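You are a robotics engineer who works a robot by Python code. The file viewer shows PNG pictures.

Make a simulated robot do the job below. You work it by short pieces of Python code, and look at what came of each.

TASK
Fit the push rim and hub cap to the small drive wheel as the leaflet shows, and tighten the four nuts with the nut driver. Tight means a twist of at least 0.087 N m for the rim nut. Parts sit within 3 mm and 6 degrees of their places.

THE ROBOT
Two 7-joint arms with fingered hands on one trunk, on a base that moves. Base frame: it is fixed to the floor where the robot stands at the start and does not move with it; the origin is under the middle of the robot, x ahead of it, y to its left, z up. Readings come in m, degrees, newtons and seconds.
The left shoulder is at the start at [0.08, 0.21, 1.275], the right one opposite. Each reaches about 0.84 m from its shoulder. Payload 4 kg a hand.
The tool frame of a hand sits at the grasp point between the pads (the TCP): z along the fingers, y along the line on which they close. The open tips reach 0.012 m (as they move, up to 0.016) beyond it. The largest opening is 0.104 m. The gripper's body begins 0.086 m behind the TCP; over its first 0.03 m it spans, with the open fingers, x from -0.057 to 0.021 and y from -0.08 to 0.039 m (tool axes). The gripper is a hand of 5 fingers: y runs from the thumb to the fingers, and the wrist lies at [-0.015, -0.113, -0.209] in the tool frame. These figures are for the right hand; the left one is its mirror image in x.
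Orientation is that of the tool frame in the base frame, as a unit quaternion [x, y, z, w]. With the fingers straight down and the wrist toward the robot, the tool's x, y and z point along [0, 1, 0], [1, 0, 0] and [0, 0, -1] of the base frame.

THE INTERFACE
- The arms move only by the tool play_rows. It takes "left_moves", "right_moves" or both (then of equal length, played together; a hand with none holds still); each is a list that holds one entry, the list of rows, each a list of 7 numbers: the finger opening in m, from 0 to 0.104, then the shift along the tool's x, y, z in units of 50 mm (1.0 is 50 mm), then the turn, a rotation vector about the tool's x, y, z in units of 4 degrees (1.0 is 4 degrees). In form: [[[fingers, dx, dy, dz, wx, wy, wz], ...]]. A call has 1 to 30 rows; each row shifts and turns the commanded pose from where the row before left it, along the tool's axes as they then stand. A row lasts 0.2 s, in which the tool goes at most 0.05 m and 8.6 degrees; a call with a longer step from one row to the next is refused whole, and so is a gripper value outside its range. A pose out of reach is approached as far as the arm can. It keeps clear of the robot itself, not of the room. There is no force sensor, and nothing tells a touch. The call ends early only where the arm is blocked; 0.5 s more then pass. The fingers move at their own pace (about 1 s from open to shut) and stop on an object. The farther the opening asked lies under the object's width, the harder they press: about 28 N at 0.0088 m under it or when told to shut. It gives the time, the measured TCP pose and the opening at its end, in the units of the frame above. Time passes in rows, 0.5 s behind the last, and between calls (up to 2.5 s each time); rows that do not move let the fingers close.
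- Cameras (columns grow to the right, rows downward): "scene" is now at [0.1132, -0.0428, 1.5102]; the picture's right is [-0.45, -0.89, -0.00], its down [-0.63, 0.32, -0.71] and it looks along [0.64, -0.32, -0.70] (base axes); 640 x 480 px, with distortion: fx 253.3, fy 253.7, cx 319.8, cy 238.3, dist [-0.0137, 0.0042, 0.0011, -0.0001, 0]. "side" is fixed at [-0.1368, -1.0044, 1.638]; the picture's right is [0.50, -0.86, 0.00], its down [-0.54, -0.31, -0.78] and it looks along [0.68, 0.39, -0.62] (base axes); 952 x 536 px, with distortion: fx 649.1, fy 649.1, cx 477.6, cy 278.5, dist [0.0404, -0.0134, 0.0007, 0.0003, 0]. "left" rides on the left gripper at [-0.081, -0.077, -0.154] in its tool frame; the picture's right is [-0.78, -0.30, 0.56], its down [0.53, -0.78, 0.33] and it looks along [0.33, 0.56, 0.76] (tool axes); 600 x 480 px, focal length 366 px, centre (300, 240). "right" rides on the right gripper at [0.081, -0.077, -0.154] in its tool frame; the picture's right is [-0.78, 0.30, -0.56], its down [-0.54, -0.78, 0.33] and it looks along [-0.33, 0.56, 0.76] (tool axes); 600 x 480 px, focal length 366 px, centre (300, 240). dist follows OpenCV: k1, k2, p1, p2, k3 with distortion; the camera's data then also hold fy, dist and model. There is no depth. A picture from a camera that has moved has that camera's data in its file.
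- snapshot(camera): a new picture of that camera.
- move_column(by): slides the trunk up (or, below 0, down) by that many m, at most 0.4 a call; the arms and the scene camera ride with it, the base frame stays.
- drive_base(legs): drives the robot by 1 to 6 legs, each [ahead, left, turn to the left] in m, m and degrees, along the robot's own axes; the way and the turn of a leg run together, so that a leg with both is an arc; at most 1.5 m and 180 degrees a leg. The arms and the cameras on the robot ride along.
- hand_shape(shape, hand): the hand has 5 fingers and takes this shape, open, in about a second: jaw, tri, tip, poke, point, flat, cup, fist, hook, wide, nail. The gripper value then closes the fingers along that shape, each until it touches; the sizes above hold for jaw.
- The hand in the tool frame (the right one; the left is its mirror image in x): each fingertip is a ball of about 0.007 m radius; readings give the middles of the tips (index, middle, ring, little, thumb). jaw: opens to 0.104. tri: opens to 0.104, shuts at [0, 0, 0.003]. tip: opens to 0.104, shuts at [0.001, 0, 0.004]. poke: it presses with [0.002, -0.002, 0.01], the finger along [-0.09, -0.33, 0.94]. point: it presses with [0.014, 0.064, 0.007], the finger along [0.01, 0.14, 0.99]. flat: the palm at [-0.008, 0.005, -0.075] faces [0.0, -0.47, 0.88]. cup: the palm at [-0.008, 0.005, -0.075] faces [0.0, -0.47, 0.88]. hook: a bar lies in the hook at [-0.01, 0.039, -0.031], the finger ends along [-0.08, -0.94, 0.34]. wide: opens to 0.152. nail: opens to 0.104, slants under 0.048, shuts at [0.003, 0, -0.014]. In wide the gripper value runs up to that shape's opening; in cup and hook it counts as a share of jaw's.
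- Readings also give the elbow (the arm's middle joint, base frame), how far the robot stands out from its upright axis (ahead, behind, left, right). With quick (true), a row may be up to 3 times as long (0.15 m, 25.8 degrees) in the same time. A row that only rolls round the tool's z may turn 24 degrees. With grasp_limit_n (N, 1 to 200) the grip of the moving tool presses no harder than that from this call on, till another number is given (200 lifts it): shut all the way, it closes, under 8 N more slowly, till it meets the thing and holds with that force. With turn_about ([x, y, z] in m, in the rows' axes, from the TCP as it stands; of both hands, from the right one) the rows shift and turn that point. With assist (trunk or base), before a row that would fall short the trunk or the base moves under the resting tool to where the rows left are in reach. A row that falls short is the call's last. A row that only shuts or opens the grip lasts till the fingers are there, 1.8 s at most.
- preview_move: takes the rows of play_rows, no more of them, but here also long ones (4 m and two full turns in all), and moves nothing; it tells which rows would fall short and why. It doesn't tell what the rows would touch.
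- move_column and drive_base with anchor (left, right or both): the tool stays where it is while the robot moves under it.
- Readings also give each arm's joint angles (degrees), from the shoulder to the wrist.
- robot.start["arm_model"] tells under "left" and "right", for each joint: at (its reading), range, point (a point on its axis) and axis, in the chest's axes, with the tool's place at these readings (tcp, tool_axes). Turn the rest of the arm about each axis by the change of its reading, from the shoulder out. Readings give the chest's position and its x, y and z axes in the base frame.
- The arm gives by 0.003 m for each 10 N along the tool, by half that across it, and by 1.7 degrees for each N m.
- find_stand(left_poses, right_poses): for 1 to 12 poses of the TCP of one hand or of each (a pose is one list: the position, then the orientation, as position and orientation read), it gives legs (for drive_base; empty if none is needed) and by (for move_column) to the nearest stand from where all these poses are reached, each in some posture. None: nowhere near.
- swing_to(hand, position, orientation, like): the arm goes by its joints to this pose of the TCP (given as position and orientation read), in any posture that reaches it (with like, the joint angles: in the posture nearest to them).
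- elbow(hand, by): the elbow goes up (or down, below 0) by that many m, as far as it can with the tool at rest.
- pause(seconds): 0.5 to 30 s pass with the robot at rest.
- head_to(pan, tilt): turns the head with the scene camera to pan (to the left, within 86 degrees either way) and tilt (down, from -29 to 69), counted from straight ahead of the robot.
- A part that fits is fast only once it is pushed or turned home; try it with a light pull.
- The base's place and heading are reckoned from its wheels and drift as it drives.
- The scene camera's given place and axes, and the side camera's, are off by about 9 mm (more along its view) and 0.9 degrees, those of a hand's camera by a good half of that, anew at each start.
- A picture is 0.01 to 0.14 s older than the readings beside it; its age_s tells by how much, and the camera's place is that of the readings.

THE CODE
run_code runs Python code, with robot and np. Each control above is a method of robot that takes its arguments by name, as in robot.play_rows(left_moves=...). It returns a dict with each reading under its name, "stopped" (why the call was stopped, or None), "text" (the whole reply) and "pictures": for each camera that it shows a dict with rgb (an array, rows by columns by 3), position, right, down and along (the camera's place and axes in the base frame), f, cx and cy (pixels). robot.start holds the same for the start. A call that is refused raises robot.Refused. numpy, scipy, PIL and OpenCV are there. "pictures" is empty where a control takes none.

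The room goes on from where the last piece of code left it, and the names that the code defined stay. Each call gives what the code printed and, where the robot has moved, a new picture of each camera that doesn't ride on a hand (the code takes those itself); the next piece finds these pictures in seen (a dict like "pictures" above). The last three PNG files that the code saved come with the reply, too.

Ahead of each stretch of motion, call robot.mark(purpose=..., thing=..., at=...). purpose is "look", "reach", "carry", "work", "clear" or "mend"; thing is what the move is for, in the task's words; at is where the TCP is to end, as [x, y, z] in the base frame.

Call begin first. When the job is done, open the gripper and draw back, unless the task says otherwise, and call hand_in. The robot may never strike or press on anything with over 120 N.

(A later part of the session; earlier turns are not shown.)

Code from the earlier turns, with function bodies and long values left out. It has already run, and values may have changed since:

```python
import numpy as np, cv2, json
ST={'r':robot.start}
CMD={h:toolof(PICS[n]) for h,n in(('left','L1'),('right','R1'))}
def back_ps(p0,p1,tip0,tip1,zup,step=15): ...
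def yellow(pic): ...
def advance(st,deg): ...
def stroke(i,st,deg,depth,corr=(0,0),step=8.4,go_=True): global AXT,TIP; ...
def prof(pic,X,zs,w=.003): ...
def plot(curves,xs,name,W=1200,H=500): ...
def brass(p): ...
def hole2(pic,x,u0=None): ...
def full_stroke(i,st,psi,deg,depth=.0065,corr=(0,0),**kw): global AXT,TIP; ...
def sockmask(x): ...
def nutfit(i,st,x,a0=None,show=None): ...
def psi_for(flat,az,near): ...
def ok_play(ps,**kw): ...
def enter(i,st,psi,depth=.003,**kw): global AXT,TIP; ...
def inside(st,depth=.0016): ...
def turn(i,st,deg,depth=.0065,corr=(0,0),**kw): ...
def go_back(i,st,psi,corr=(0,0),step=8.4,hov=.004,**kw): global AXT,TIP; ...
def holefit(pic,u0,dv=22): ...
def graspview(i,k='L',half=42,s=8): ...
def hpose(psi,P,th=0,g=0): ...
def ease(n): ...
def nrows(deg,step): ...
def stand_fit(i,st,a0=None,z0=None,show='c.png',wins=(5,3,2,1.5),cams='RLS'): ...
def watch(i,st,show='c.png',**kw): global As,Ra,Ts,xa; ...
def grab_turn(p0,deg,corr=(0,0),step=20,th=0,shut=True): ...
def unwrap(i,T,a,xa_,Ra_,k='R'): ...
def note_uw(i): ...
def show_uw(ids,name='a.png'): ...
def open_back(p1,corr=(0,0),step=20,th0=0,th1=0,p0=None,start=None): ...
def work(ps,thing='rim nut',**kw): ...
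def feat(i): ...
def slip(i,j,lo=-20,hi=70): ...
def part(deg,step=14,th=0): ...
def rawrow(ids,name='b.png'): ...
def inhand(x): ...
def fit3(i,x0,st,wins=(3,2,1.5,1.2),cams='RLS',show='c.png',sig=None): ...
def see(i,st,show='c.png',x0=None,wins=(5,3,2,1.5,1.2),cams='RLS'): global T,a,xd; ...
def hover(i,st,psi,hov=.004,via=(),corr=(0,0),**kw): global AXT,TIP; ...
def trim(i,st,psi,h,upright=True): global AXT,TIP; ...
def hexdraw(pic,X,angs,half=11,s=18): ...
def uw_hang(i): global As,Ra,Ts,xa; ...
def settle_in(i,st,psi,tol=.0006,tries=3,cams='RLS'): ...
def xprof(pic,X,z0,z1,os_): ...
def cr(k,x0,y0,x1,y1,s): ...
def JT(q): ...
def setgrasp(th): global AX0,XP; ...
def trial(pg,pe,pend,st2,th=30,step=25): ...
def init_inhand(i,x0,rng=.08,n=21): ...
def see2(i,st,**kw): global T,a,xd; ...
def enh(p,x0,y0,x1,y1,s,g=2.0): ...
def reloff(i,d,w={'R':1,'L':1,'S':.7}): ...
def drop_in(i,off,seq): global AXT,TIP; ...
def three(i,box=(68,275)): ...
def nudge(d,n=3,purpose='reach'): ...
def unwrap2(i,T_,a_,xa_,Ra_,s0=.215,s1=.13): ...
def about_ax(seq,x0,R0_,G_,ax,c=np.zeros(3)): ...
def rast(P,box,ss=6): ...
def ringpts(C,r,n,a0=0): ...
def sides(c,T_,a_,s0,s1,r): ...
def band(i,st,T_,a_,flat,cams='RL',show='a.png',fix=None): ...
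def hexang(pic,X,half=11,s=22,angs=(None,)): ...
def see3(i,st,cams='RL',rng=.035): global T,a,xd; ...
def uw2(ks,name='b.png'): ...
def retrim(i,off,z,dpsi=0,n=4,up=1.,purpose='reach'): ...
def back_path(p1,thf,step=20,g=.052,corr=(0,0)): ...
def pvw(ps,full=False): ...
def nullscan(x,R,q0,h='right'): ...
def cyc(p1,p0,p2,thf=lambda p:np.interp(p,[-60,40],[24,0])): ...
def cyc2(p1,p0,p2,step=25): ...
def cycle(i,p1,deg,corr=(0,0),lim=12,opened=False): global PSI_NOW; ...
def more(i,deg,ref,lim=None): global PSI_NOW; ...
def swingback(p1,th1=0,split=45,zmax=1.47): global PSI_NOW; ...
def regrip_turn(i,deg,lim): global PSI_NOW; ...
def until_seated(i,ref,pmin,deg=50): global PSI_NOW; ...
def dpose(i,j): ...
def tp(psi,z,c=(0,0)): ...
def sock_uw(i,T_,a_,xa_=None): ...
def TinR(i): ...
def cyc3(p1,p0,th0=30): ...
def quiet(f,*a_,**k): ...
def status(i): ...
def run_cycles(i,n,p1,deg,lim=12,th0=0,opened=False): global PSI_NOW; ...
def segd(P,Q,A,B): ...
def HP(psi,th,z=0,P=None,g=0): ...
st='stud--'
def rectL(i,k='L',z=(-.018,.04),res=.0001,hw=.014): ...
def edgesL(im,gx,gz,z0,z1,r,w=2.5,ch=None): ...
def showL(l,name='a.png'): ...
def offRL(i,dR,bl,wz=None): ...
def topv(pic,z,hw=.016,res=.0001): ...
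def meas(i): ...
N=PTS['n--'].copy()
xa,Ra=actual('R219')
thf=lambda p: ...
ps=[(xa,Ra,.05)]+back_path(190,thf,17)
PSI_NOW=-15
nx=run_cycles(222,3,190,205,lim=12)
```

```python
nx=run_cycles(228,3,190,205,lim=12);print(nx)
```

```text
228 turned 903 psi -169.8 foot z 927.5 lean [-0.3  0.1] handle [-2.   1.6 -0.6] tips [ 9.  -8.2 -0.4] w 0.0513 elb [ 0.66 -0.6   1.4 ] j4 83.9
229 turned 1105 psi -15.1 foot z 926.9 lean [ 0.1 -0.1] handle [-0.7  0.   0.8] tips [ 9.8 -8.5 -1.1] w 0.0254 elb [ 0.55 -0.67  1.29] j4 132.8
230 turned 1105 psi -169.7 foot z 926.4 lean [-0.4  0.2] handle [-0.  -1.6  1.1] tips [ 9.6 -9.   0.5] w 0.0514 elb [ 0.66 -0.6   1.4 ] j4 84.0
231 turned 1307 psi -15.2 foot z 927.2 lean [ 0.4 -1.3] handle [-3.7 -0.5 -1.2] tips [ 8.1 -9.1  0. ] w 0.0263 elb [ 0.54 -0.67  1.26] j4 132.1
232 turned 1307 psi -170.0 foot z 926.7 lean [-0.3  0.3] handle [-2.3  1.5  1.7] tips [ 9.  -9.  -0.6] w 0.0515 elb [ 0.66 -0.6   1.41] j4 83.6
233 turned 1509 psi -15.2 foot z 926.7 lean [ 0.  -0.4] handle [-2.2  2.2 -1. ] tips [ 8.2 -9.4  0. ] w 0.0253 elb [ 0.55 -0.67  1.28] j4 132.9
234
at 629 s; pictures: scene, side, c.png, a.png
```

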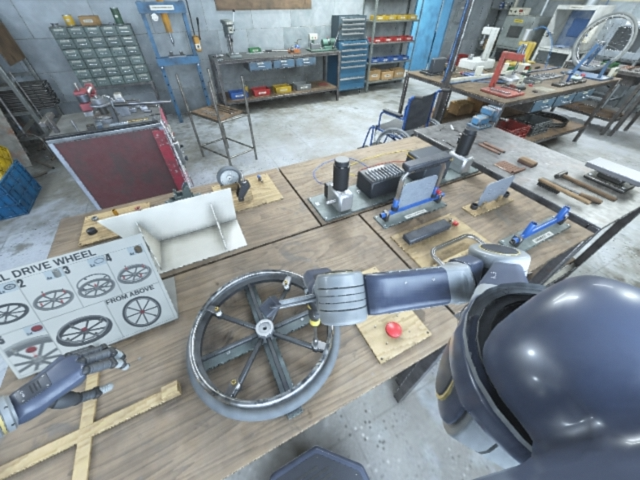

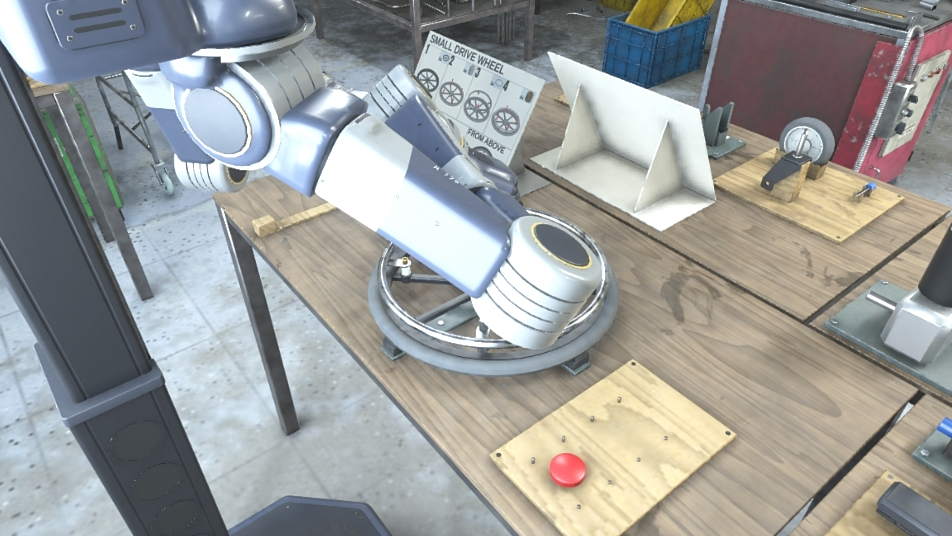

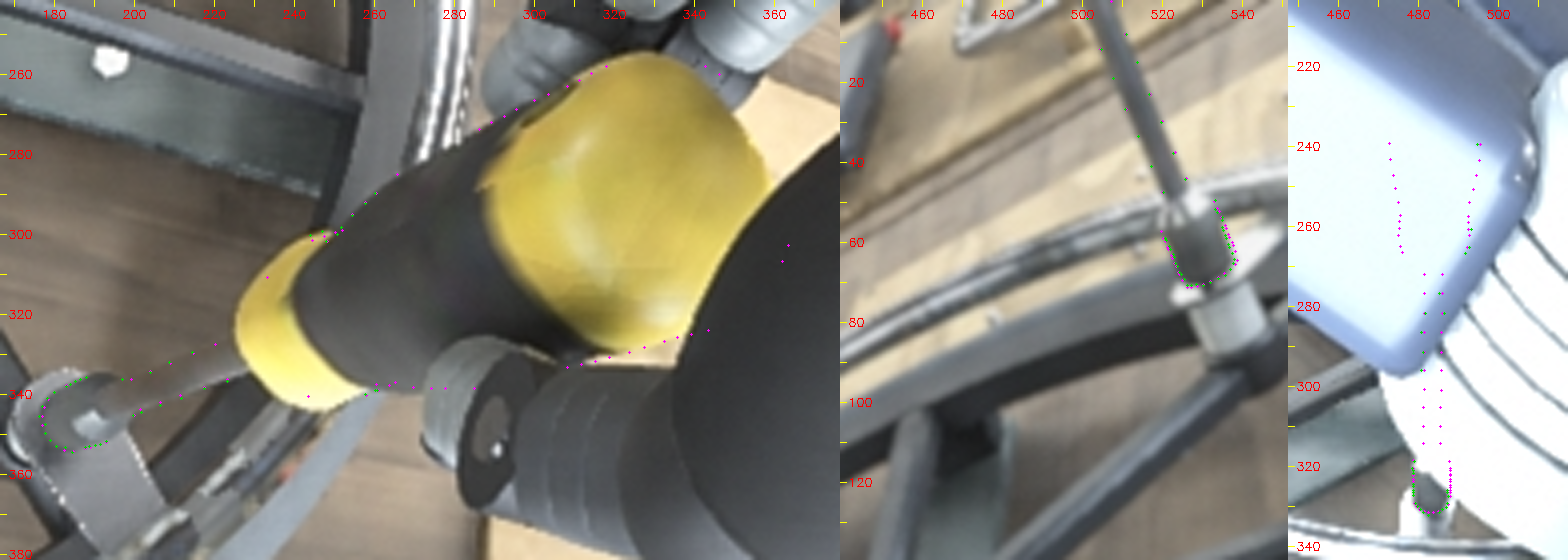

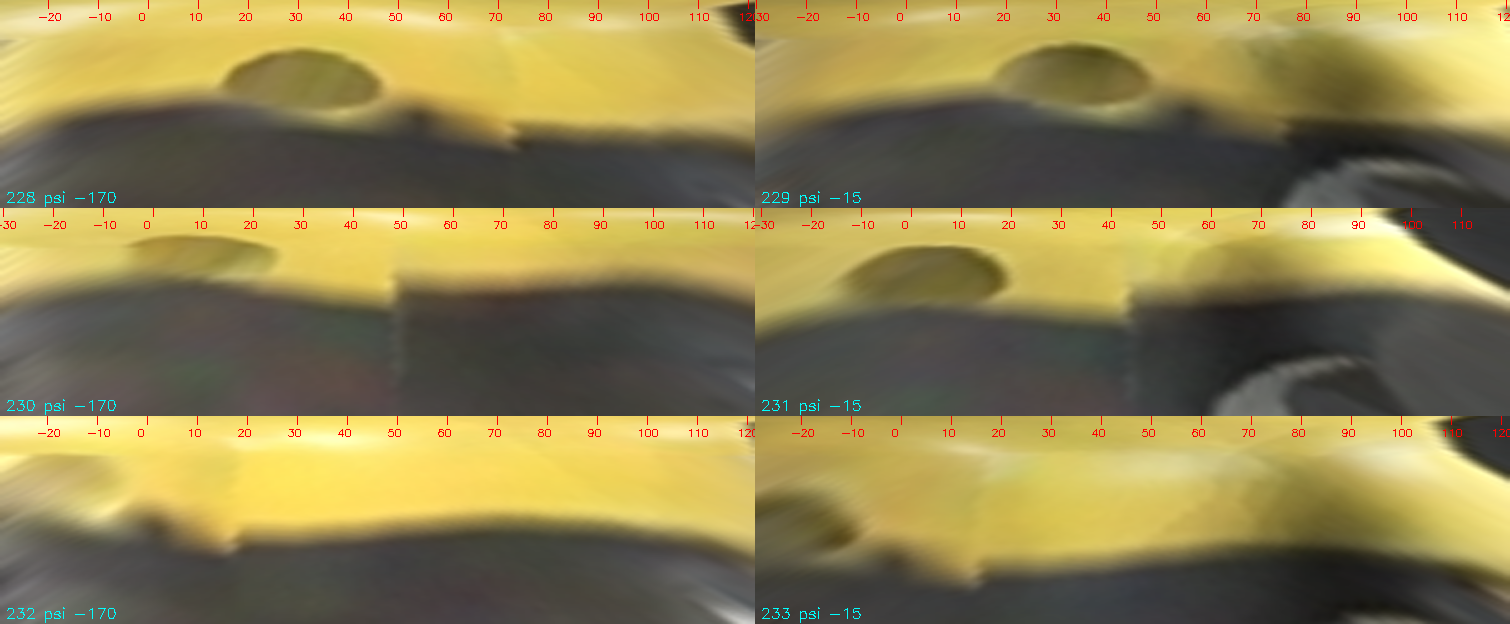

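```python
swingback(190,split=-100)
regrip_turn(234,150,20)
```

```text
right t 633.4 tf [ 0.7201 -0.3934  1.1233] yaw/tilts [-169.73   -0.26    0.01] err [ 2.5 -0.3 -0.1] w 0.0514 stop None
R234 cam-derived tf [ 0.7192 -0.3931  1.1242] yaw/tilts [-169.78   -0.36    0.05] vs cmd [1.6 0.1 0.8] [-0.12  0.35  0.22]

234 foot [ 0.1 -0.3 -0. ] z 926.4 lean [-0.07  0.4 ] dpose [ 1.6 -1.1 -0.4] [0.39, 0.48, 0.49] handle in tool [-3.3  1.9  0.4]
right t 637.1 tf [ 0.7173 -0.3906  1.1218] yaw/tilts [40.04 -0.14 -0.08] err [-1.5  1.2 -1.6] w 0.0232 stop None
R235 cam-derived tf [ 0.7161 -0.3917  1.1217] yaw/tilts [40.21 -0.17 -0.11] vs cmd [-2.7  0.1 -1.7] [ 0.03 -0.2   0.21]
n-+ [-0.6  0.4] hub [-0.7  0.3] 
R235 loc [ 0.4 -0.1  0.4] [-0.   -0.01 -0.  ] cost 0.3 2
235 foot [-0.3 -0.3  0.6] z 927.1 lean [-0.26  1.21] dpose [-0.1 -0.3 -0. ] [0.42, 0.47, 0.47] handle in tool [ 2.1  2.9 -1.8]
1656.0 [  75.   84. -107.  126.   64.  -44.   18.] [ 0.47 -0.73  1.38] 0.0232 [ 8.7 -9.   0.2]
at 637 s; pictures: scene, side, a.png, b.png
```

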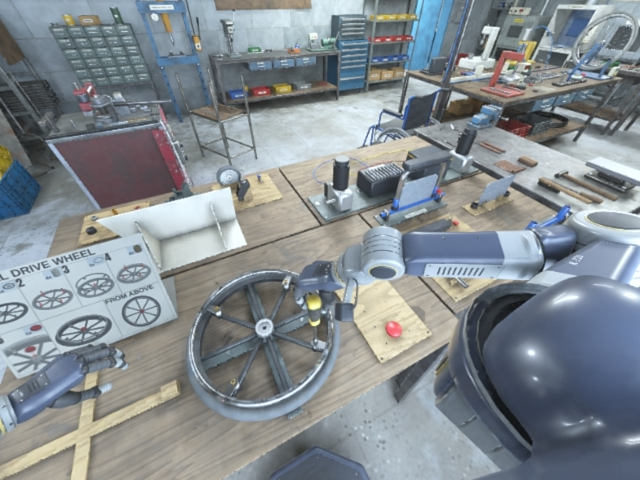

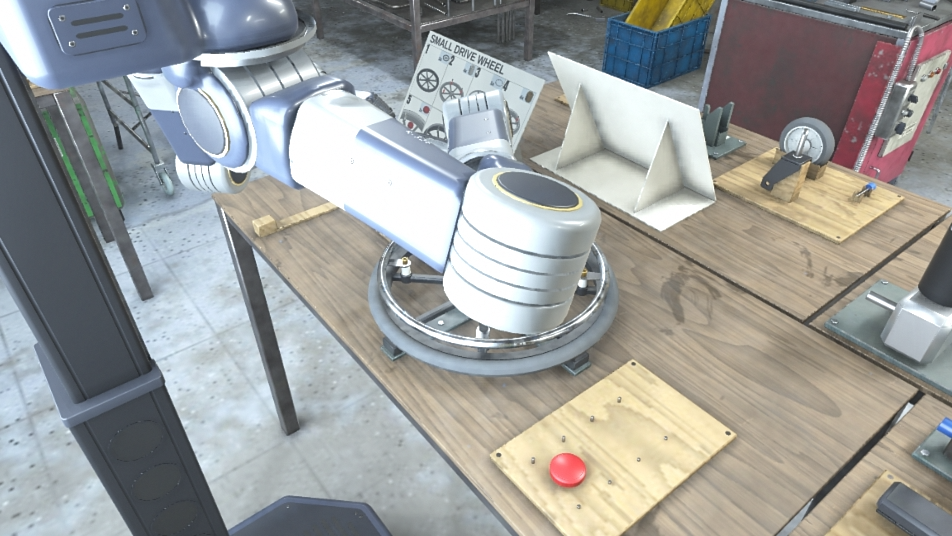

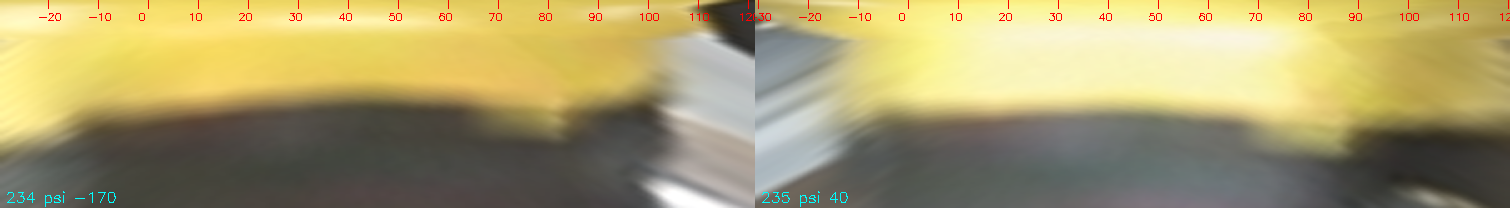

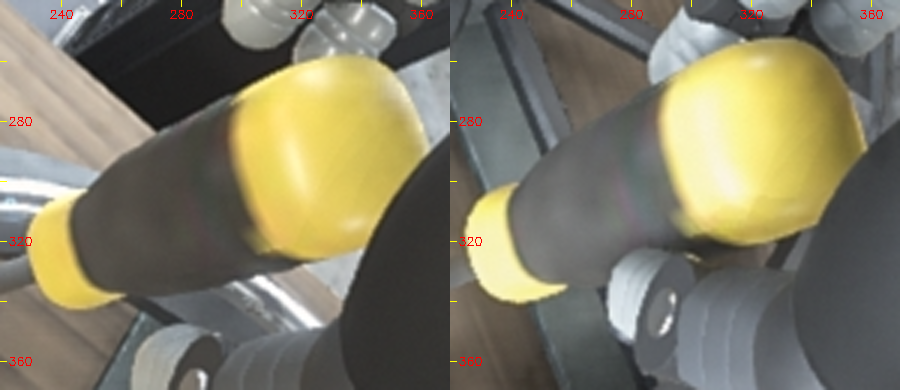

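```python
nx=until_seated(236,235,-16,deg=55);print(nx)
```

```text
right t 638.7 tf [ 0.7173 -0.3926  1.1231] yaw/tilts [-14.88  -0.31  -0.34] err [0.  0.2 0.9] w 0.0219 stop None
R236 cam-derived tf [ 0.7164 -0.3931  1.1232] yaw/tilts [-14.81  -0.21  -0.24] vs cmd [-0.9 -0.2  1. ] [-0.28 -0.14 -0.02]
n+- [0.7 0.4] hub [0.1 0.9] 
R236 loc [ 0.7  0.2 -0.4] [ 0.01 -0.01  0.01] cost 1.0 2
236 foot [-0.4 -0.2  0. ] z 927.1 lean [ 0.5  -0.46] dpose [ 0.1 -0.4  0.2] [0.5, 0.52, 0.53] handle in tool [-0.5  3.  -1. ]
1711.0 psi -15 tips [10.8 -9.  -1.7] 0.0219 [ 0.55 -0.67  1.27]
237
at 639 s; pictures: scene, side, a.png, b.png
```

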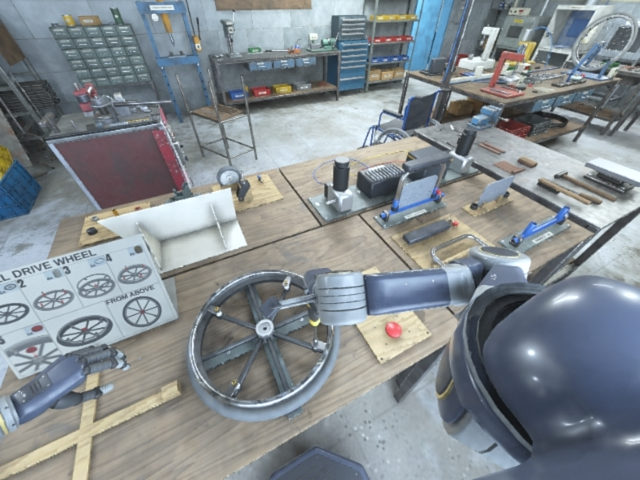

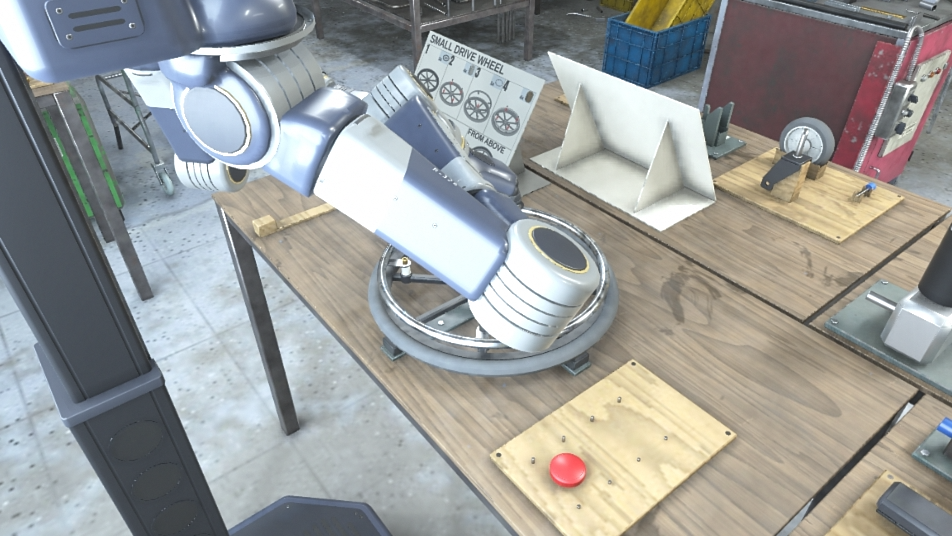

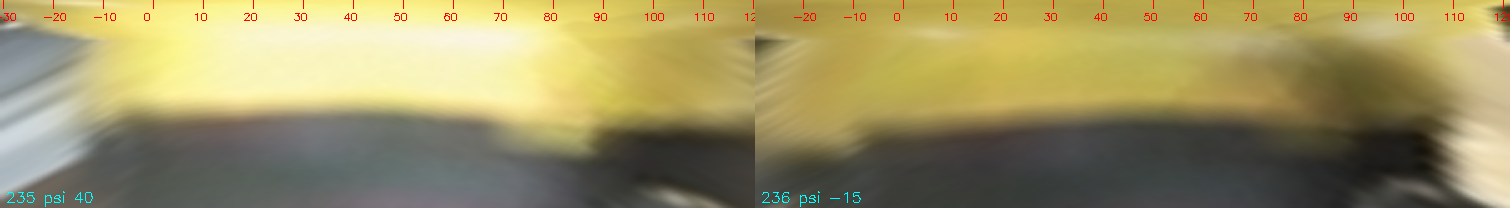

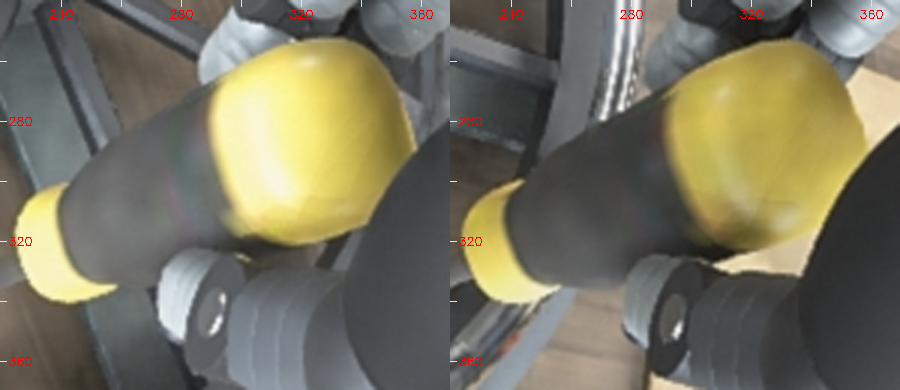

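```python
swingback(130,split=-100)
regrip_turn(237,45,20)
```

```text
right t 642.5 tf [ 0.7185 -0.3922  1.1229] yaw/tilts [129.95  -0.61  -0.09] err [ 1.1  0.2 -0.9] w 0.0516 stop None
R237 cam-derived tf [ 0.7172 -0.3932  1.1237] yaw/tilts [130.02  -0.51  -0.  ] vs cmd [-0.2 -0.7 -0. ] [0.39 0.33 0.02]

237 foot [ 0.  -0.9 -0.1] z 926.7 lean [-0.18  0.65] dpose [ 0.6  0.9 -0.8] [0.57, 0.52, 0.46] handle in tool [-0.9  0.8 -0.8]
right t 645.3 tf [ 0.7181 -0.3911  1.124 ] yaw/tilts [85.09  0.13 -0.1 ] err [0.  1.5 0.3] w 0.0216 stop None
R238 cam-derived tf [ 0.717  -0.3914  1.1243] yaw/tilts [85.06  0.16  0.01] vs cmd [-1.1  1.2  0.6] [-0.16  0.03  0.06]
n-+ [-0.6 -0.9] 
R238 loc [ 0.6 -0.6 -0.1] [-0.01 -0.01 -0.02] cost 0.6 1
238 foot [-0.3 -0.7  0.2] z 926.9 lean [0.34 0.25] dpose [ 0.4 -0.6 -0.1] [0.5, 0.49, 0.52] handle in tool [-1.1  0.3  0.1]
1753.0 [  68.   84. -102.  108.  110.  -56.  -56.] [ 0.51 -0.72  1.38] 0.0216 [ 9.9 -7.8 -4.3]
at 645 s; pictures: scene, side, a.png, b.png
```

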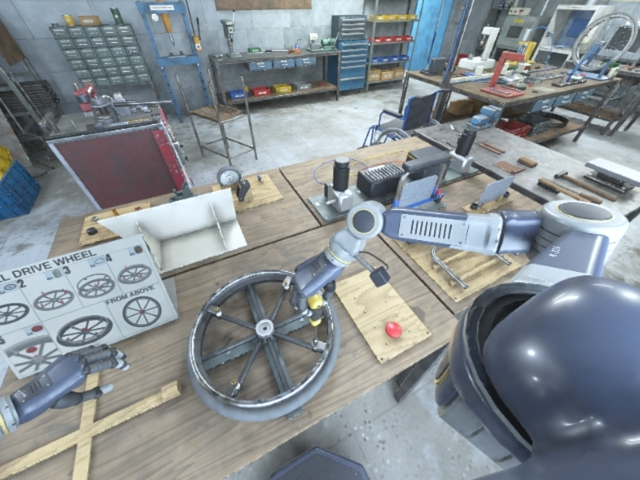

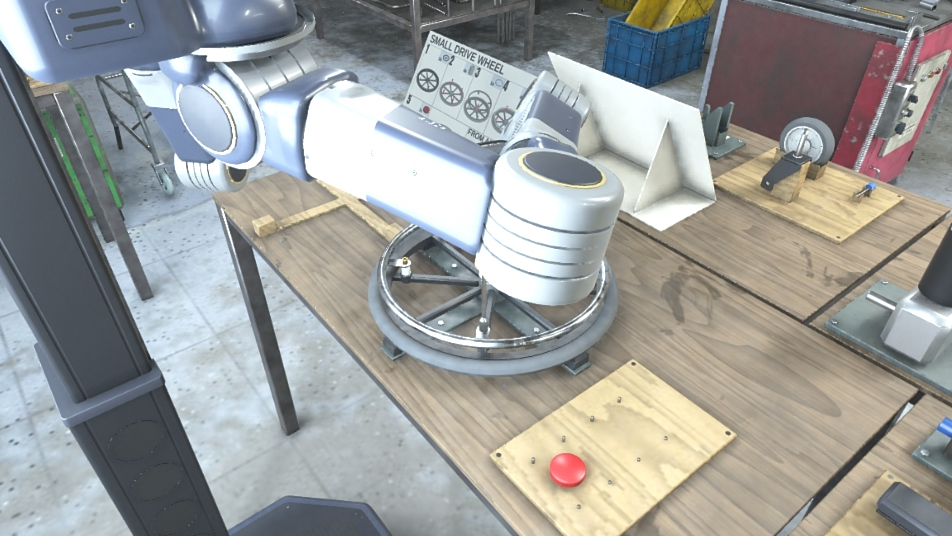

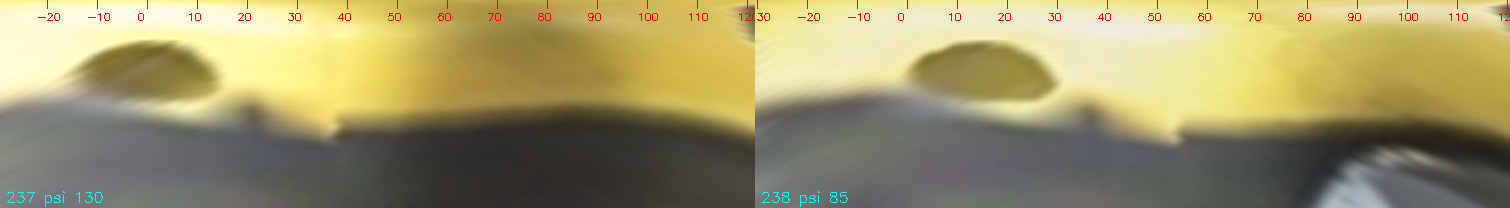

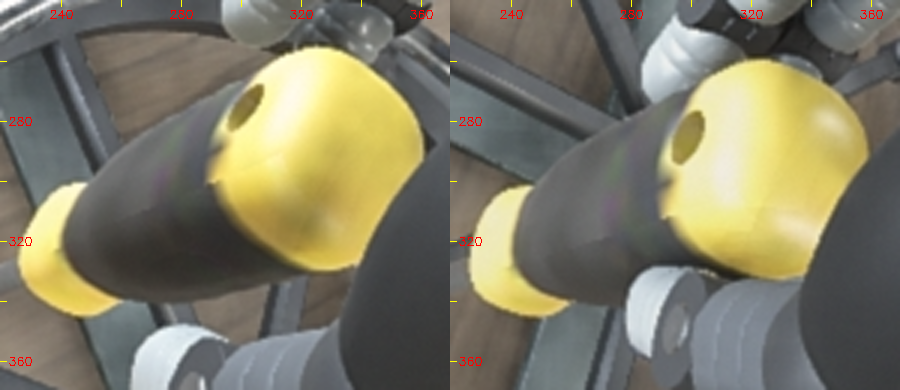

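```python
work(part(12,8));advance(st,12);PSI_NOW-=12
watch(239,st,show=None);note_uw(239);show_uw([238,239]);rawrow([237,238,239]);status(239)
```

```text
right t 646.4 tf [ 0.7176 -0.3912  1.1236] yaw/tilts [73.16  0.11  0.  ] err [-0.2  0.8 -0.4] w 0.0223 stop None
R239 cam-derived tf [ 0.7171 -0.3915  1.124 ] yaw/tilts [73.02  0.13 -0.06] vs cmd [-0.8  0.5  0. ] [-0.14 -0.02 -0.02]
n-+ [ 0.4 -0.5] 
R239 loc [-0.2 -0.3 -0.4] [-0.01  0.01 -0.  ] cost 0.2 1
239 foot [-0.6 -0.6  0. ] z 926.9 lean [-0.28  0.17] dpose [ 0.1 -0.6 -0.1] [0.62, 0.5, 0.52] handle in tool [-0.   0.  -0.4]
239 turned 1765 psi 73.0 foot z 926.9 lean [-0.3  0.2] handle [-0.   0.  -0.4] tips [10.4 -7.8 -1.7] w 0.0223 elb [ 0.49 -0.72  1.39] j4 113.4
at 646 s; pictures: scene, side, a.png, b.png
```

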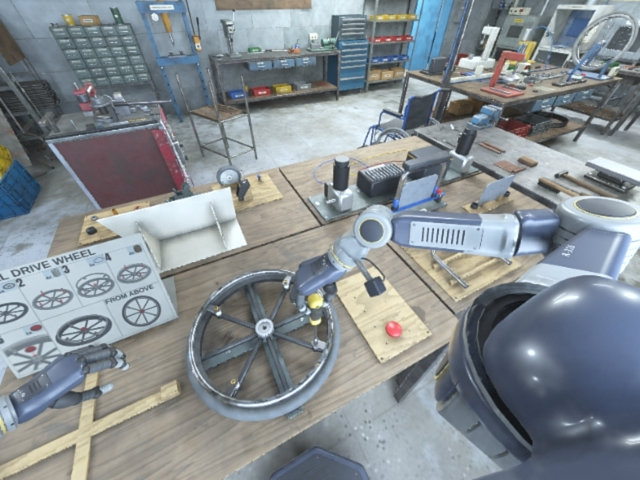

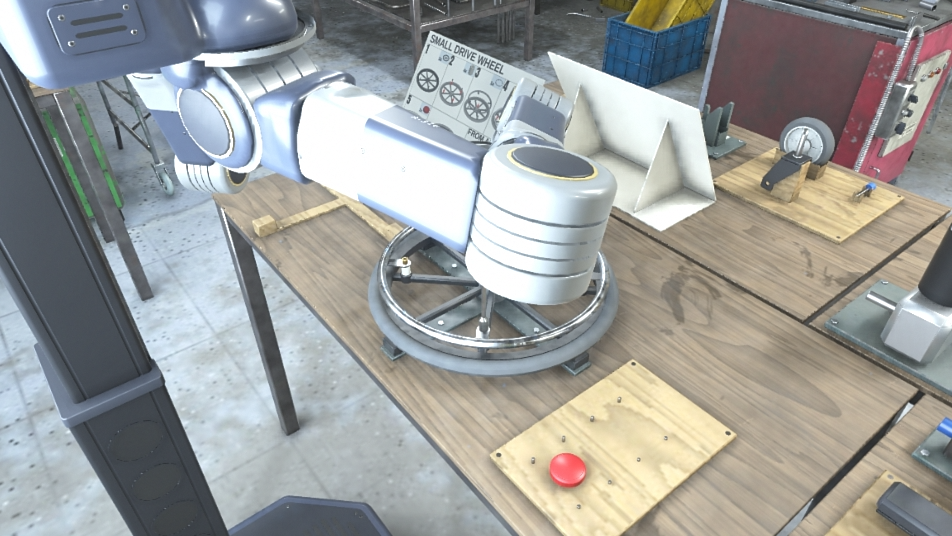

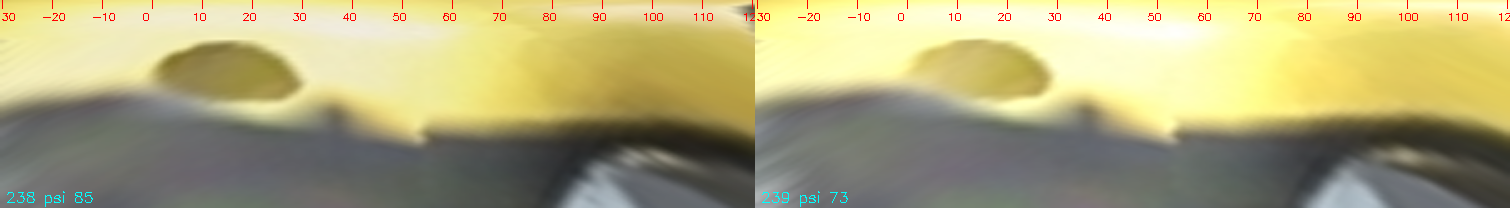

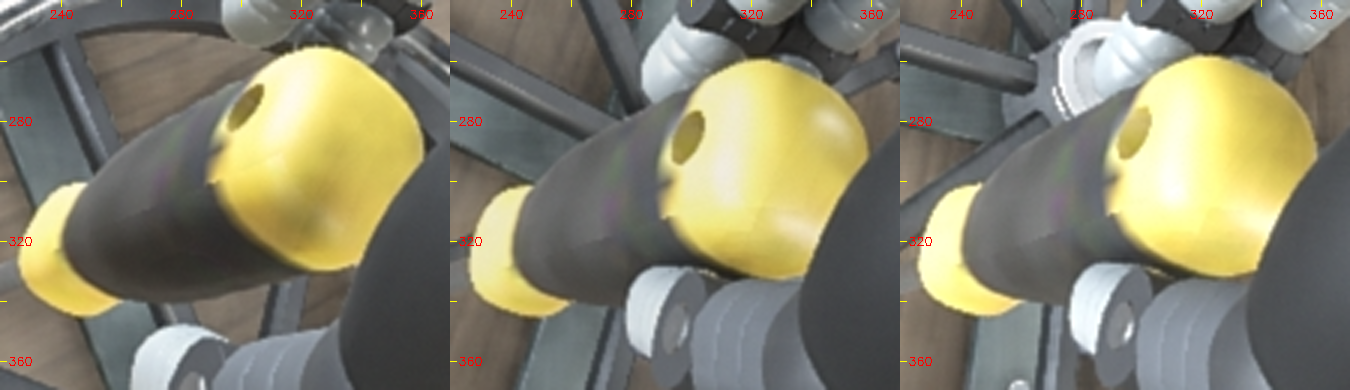

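```python
work(part(25,10));advance(st,25);PSI_NOW-=25
watch(240,st,show=None);note_uw(240);show_uw([239,240]);rawrow([238,239,240]);status(240)
```

```text
right t 647.5 tf [ 0.72   -0.392   1.1238] yaw/tilts [48.4  -0.02 -0.11] err [ 1.4 -0.   0.3] w 0.0226 stop None
R240 cam-derived tf [ 0.7183 -0.3913  1.1234] yaw/tilts [48.37 -0.01 -0.04] vs cmd [-0.3  0.7 -0.1] [-0.02 -0.04  0.34]
n-+ [-0.6  0. ] hub [-0.9  0.2] 
R240 loc [ 0.4 -0.2  0.3] [-0.01 -0.01 -0.  ] cost 0.5 2
240 foot [-0.5 -0.3 -0. ] z 926.9 lean [-0.02  0.49] dpose [-0.1 -0.5 -0.1] [0.52, 0.48, 0.48] handle in tool [ 1.1  0.3 -0.2]
240 turned 1790 psi 48.4 foot z 926.9 lean [-0.   0.5] handle [ 1.1  0.3 -0.2] tips [ 8.4 -8.5 -0.6] w 0.0226 elb [ 0.49 -0.72  1.43] j4 122.9
at 647 s; pictures: scene, side, a.png, b.png
```

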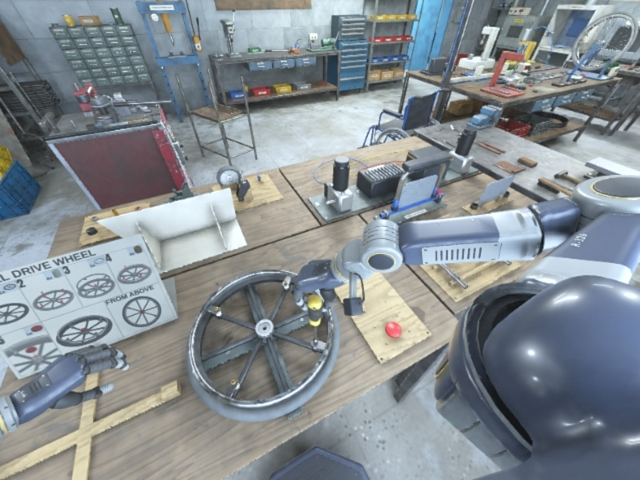

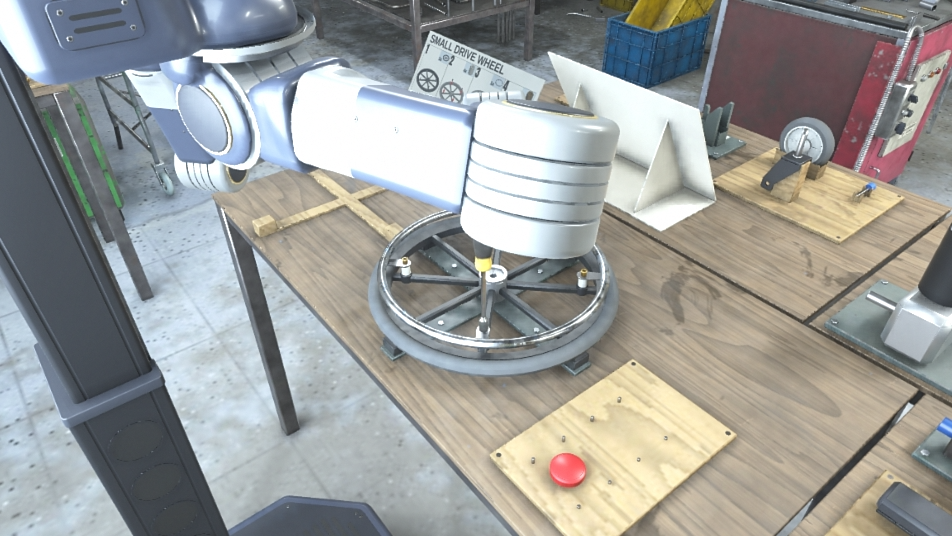

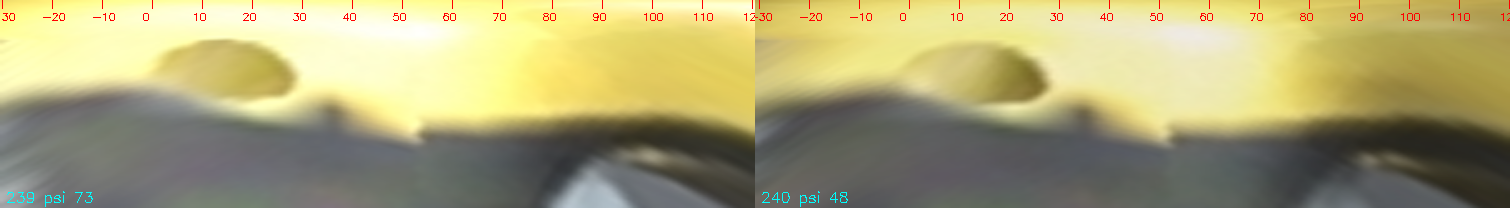

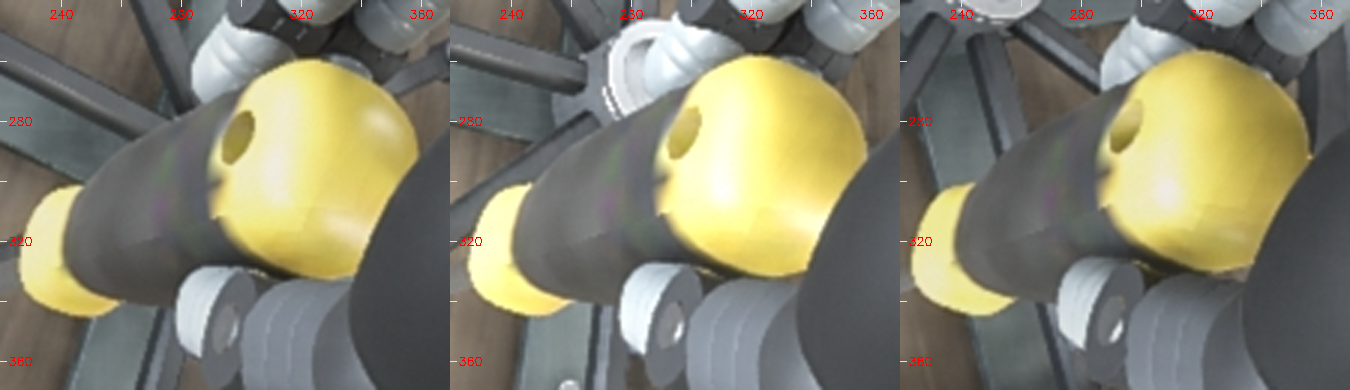

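```python
nx=until_seated(241,240,-16,deg=30);print(nx)
```

```text
right t 648.6 tf [ 0.72   -0.3923  1.1239] yaw/tilts [18.39  0.15  0.05] err [1.1 0.3 0.2] w 0.0217 stop None
R241 cam-derived tf [ 0.7188 -0.3917  1.1239] yaw/tilts [18.53  0.1   0.12] vs cmd [-0.   0.9  0.3] [0.08 0.13 0.16]
n++ [ 0.3 -0.1] hub [-0.4  0.1] 
R241 loc [ 0.   0.  -0.1] [-0.    0.    0.01] cost 0.5 2
241 foot [-0.   0.1 -0. ] z 926.8 lean [-0.47  0.12] dpose [ 0.2 -0.3  0.1] [0.47, 0.56, 0.5] handle in tool [ 0.8 -2.1  0.1]
1820.0 psi 18 tips [ 9.9 -8.8 -3.8] 0.0217 [ 0.49 -0.72  1.36]
242
at 649 s; pictures: scene, side, a.png, b.png
```

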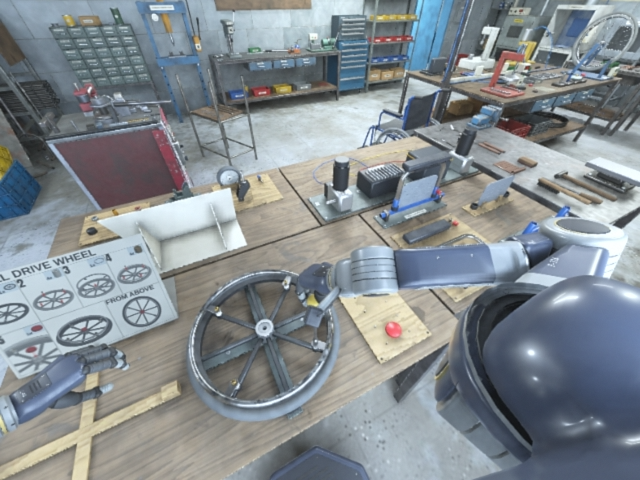

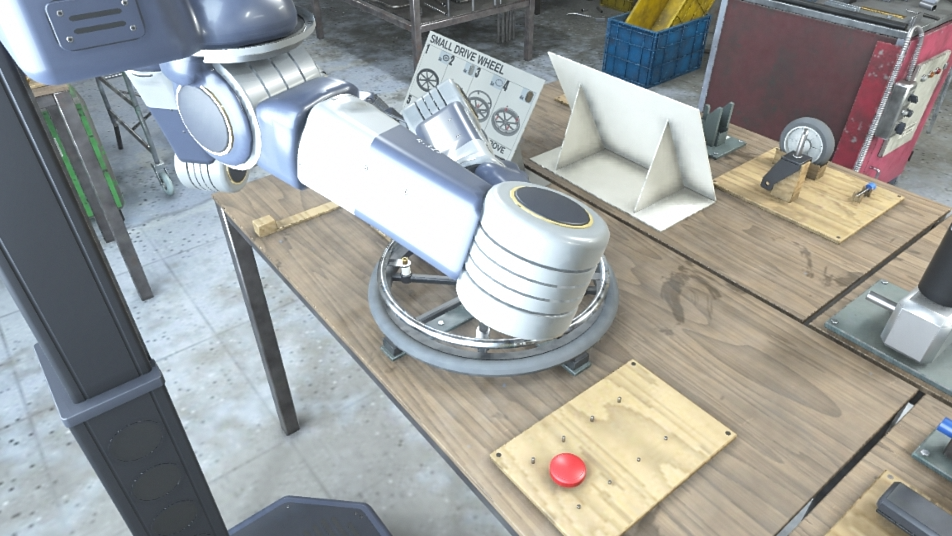

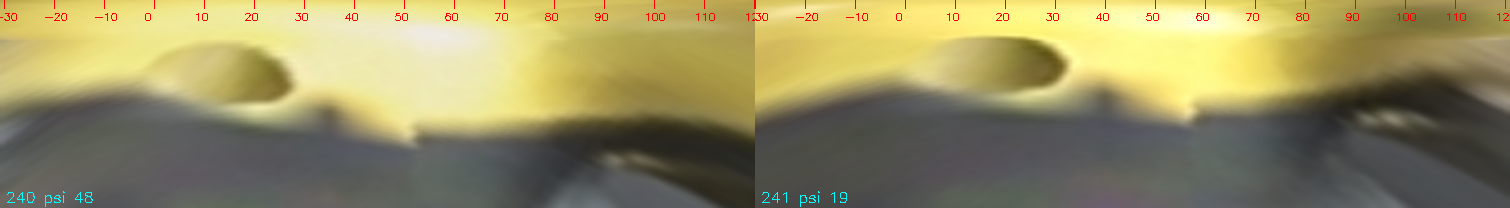

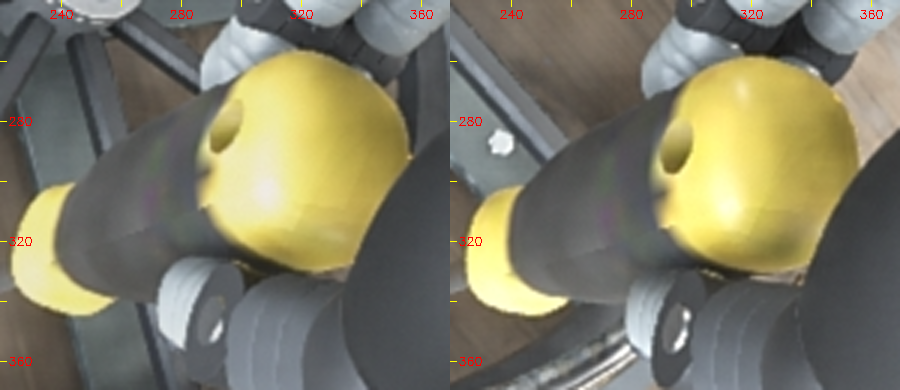

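```python
work(part(10,5));advance(st,10);PSI_NOW-=10
watch(242,st,show='c.png');note_uw(242);show_uw([241,242]);rawrow([240,241,242]);status(242)
```

```text
right t 649.3 tf [ 0.7205 -0.3919  1.1242] yaw/tilts [8.73 0.   0.  ] err [0.5 0.4 0.3] w 0.0216 stop None
R242 cam-derived tf [ 0.7207 -0.3926  1.1244] yaw/tilts [8.69 0.08 0.02] vs cmd [ 0.8 -0.3  0.5] [0.01 0.08 0.16]
n++ [2.  0.4] hub [1.1 0.3] 
R242 loc [-0.3  1.2 -0.3] [0.02 0.01 0.04] cost 2.0 2
242 foot [-0.  -0.1 -0.1] z 926.8 lean [-0.26  0.38] dpose [ 0.  -0.4  0.1] [0.47, 0.56, 0.53] handle in tool [ 1.1 -2.3  0.4]
242 turned 1830 psi 8.7 foot z 926.8 lean [-0.3  0.4] handle [ 1.1 -2.3  0.4] tips [ 9.9 -8.8 -4.1] w 0.0216 elb [ 0.51 -0.71  1.34] j4 132.8
at 649 s; pictures: scene, side, c.png, a.png, b.png
```

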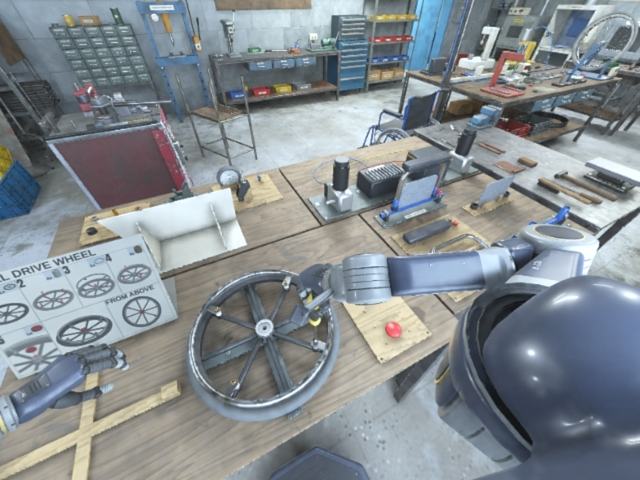

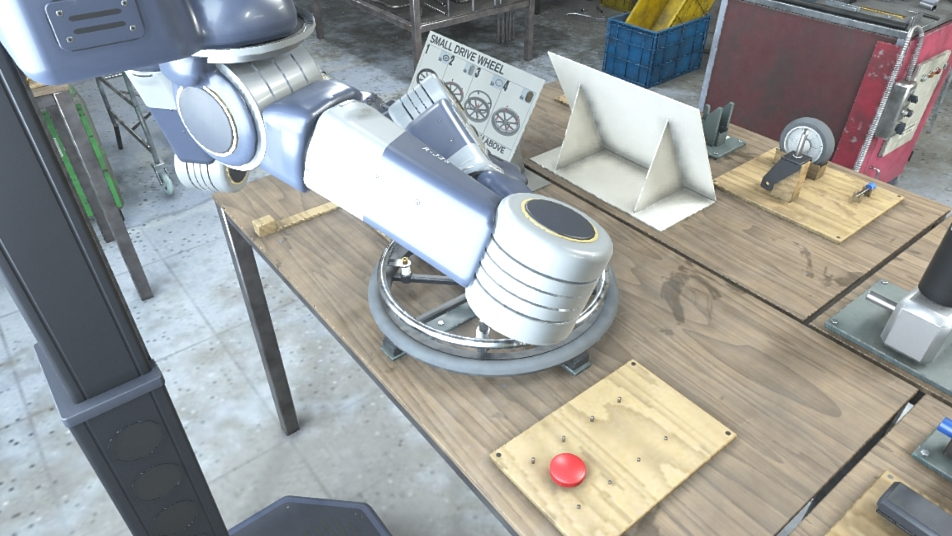

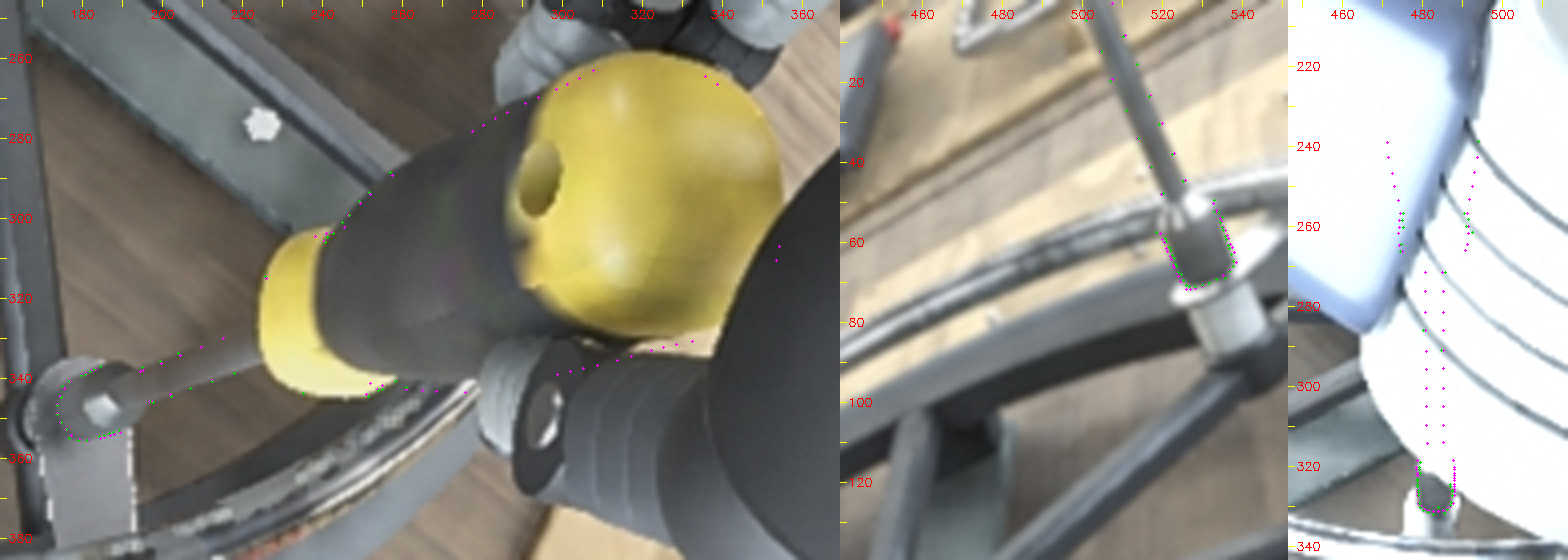

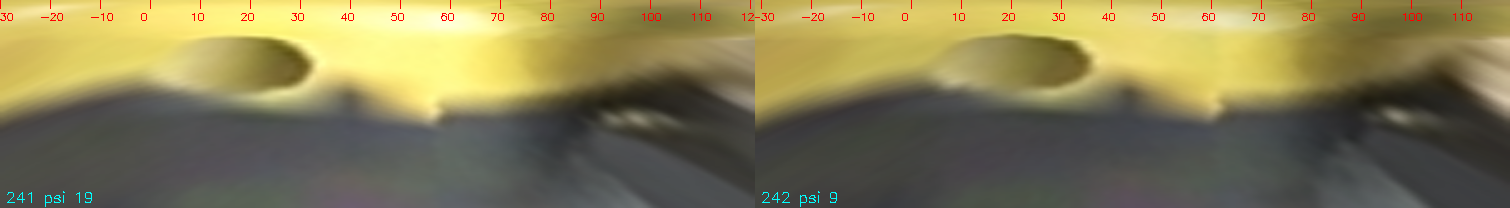

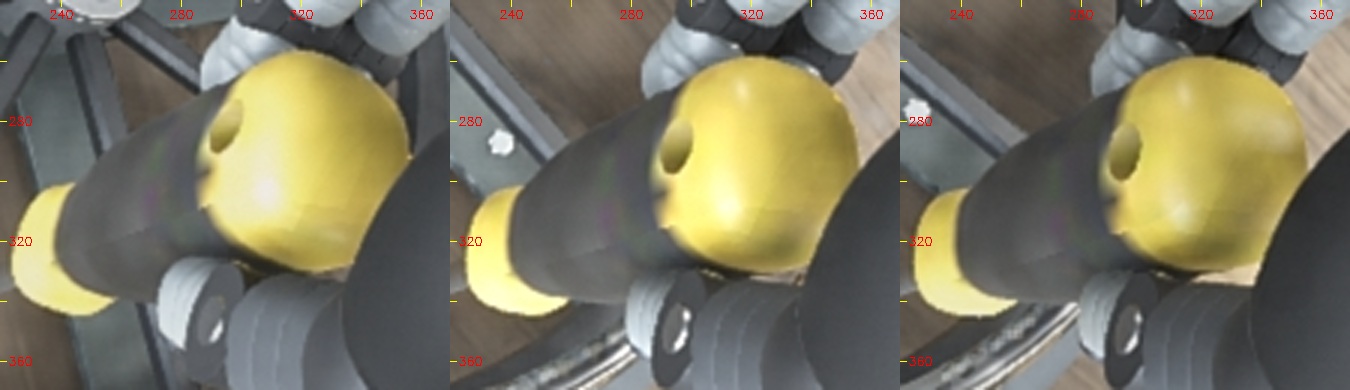

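```python
work(part(14,6));advance(st,14);PSI_NOW-=14
watch(243,st,show=None);note_uw(243);show_uw([242,243]);rawrow([241,242,243]);status(243)
```

```text
right t 650.3 tf [ 0.7194 -0.3917  1.1243] yaw/tilts [-5.33 -0.2   0.3 ] err [-0.6  1.2  0.1] w 0.0208 stop None
R243 cam-derived tf [ 0.7203 -0.3936  1.1241] yaw/tilts [-5.39 -0.29  0.1 ] vs cmd [ 0.2 -0.7 -0.1] [ 0.08 -0.29 -0.12]
n+- [1.6 0.9] n++ [3.7 1.1] hub [2.  0.4] 
R243 loc [-0.   2.   0.3] [0.03 0.   0.07] cost 5.3 3
243 foot [-0.2 -0.2 -0.1] z 926.6 lean [0.35 0.29] dpose [ 0.1 -0.9  0.2] [0.5, 0.52, 0.51] handle in tool [ 0.9 -0.3  0.8]
243 turned 1844 psi -5.3 foot z 926.6 lean [0.3 0.3] handle [ 0.9 -0.3  0.8] tips [ 8.7 -9.3 -3.6] w 0.0208 elb [ 0.54 -0.69  1.32] j4 133.2
at 650 s; pictures: scene, side, a.png, b.png
```

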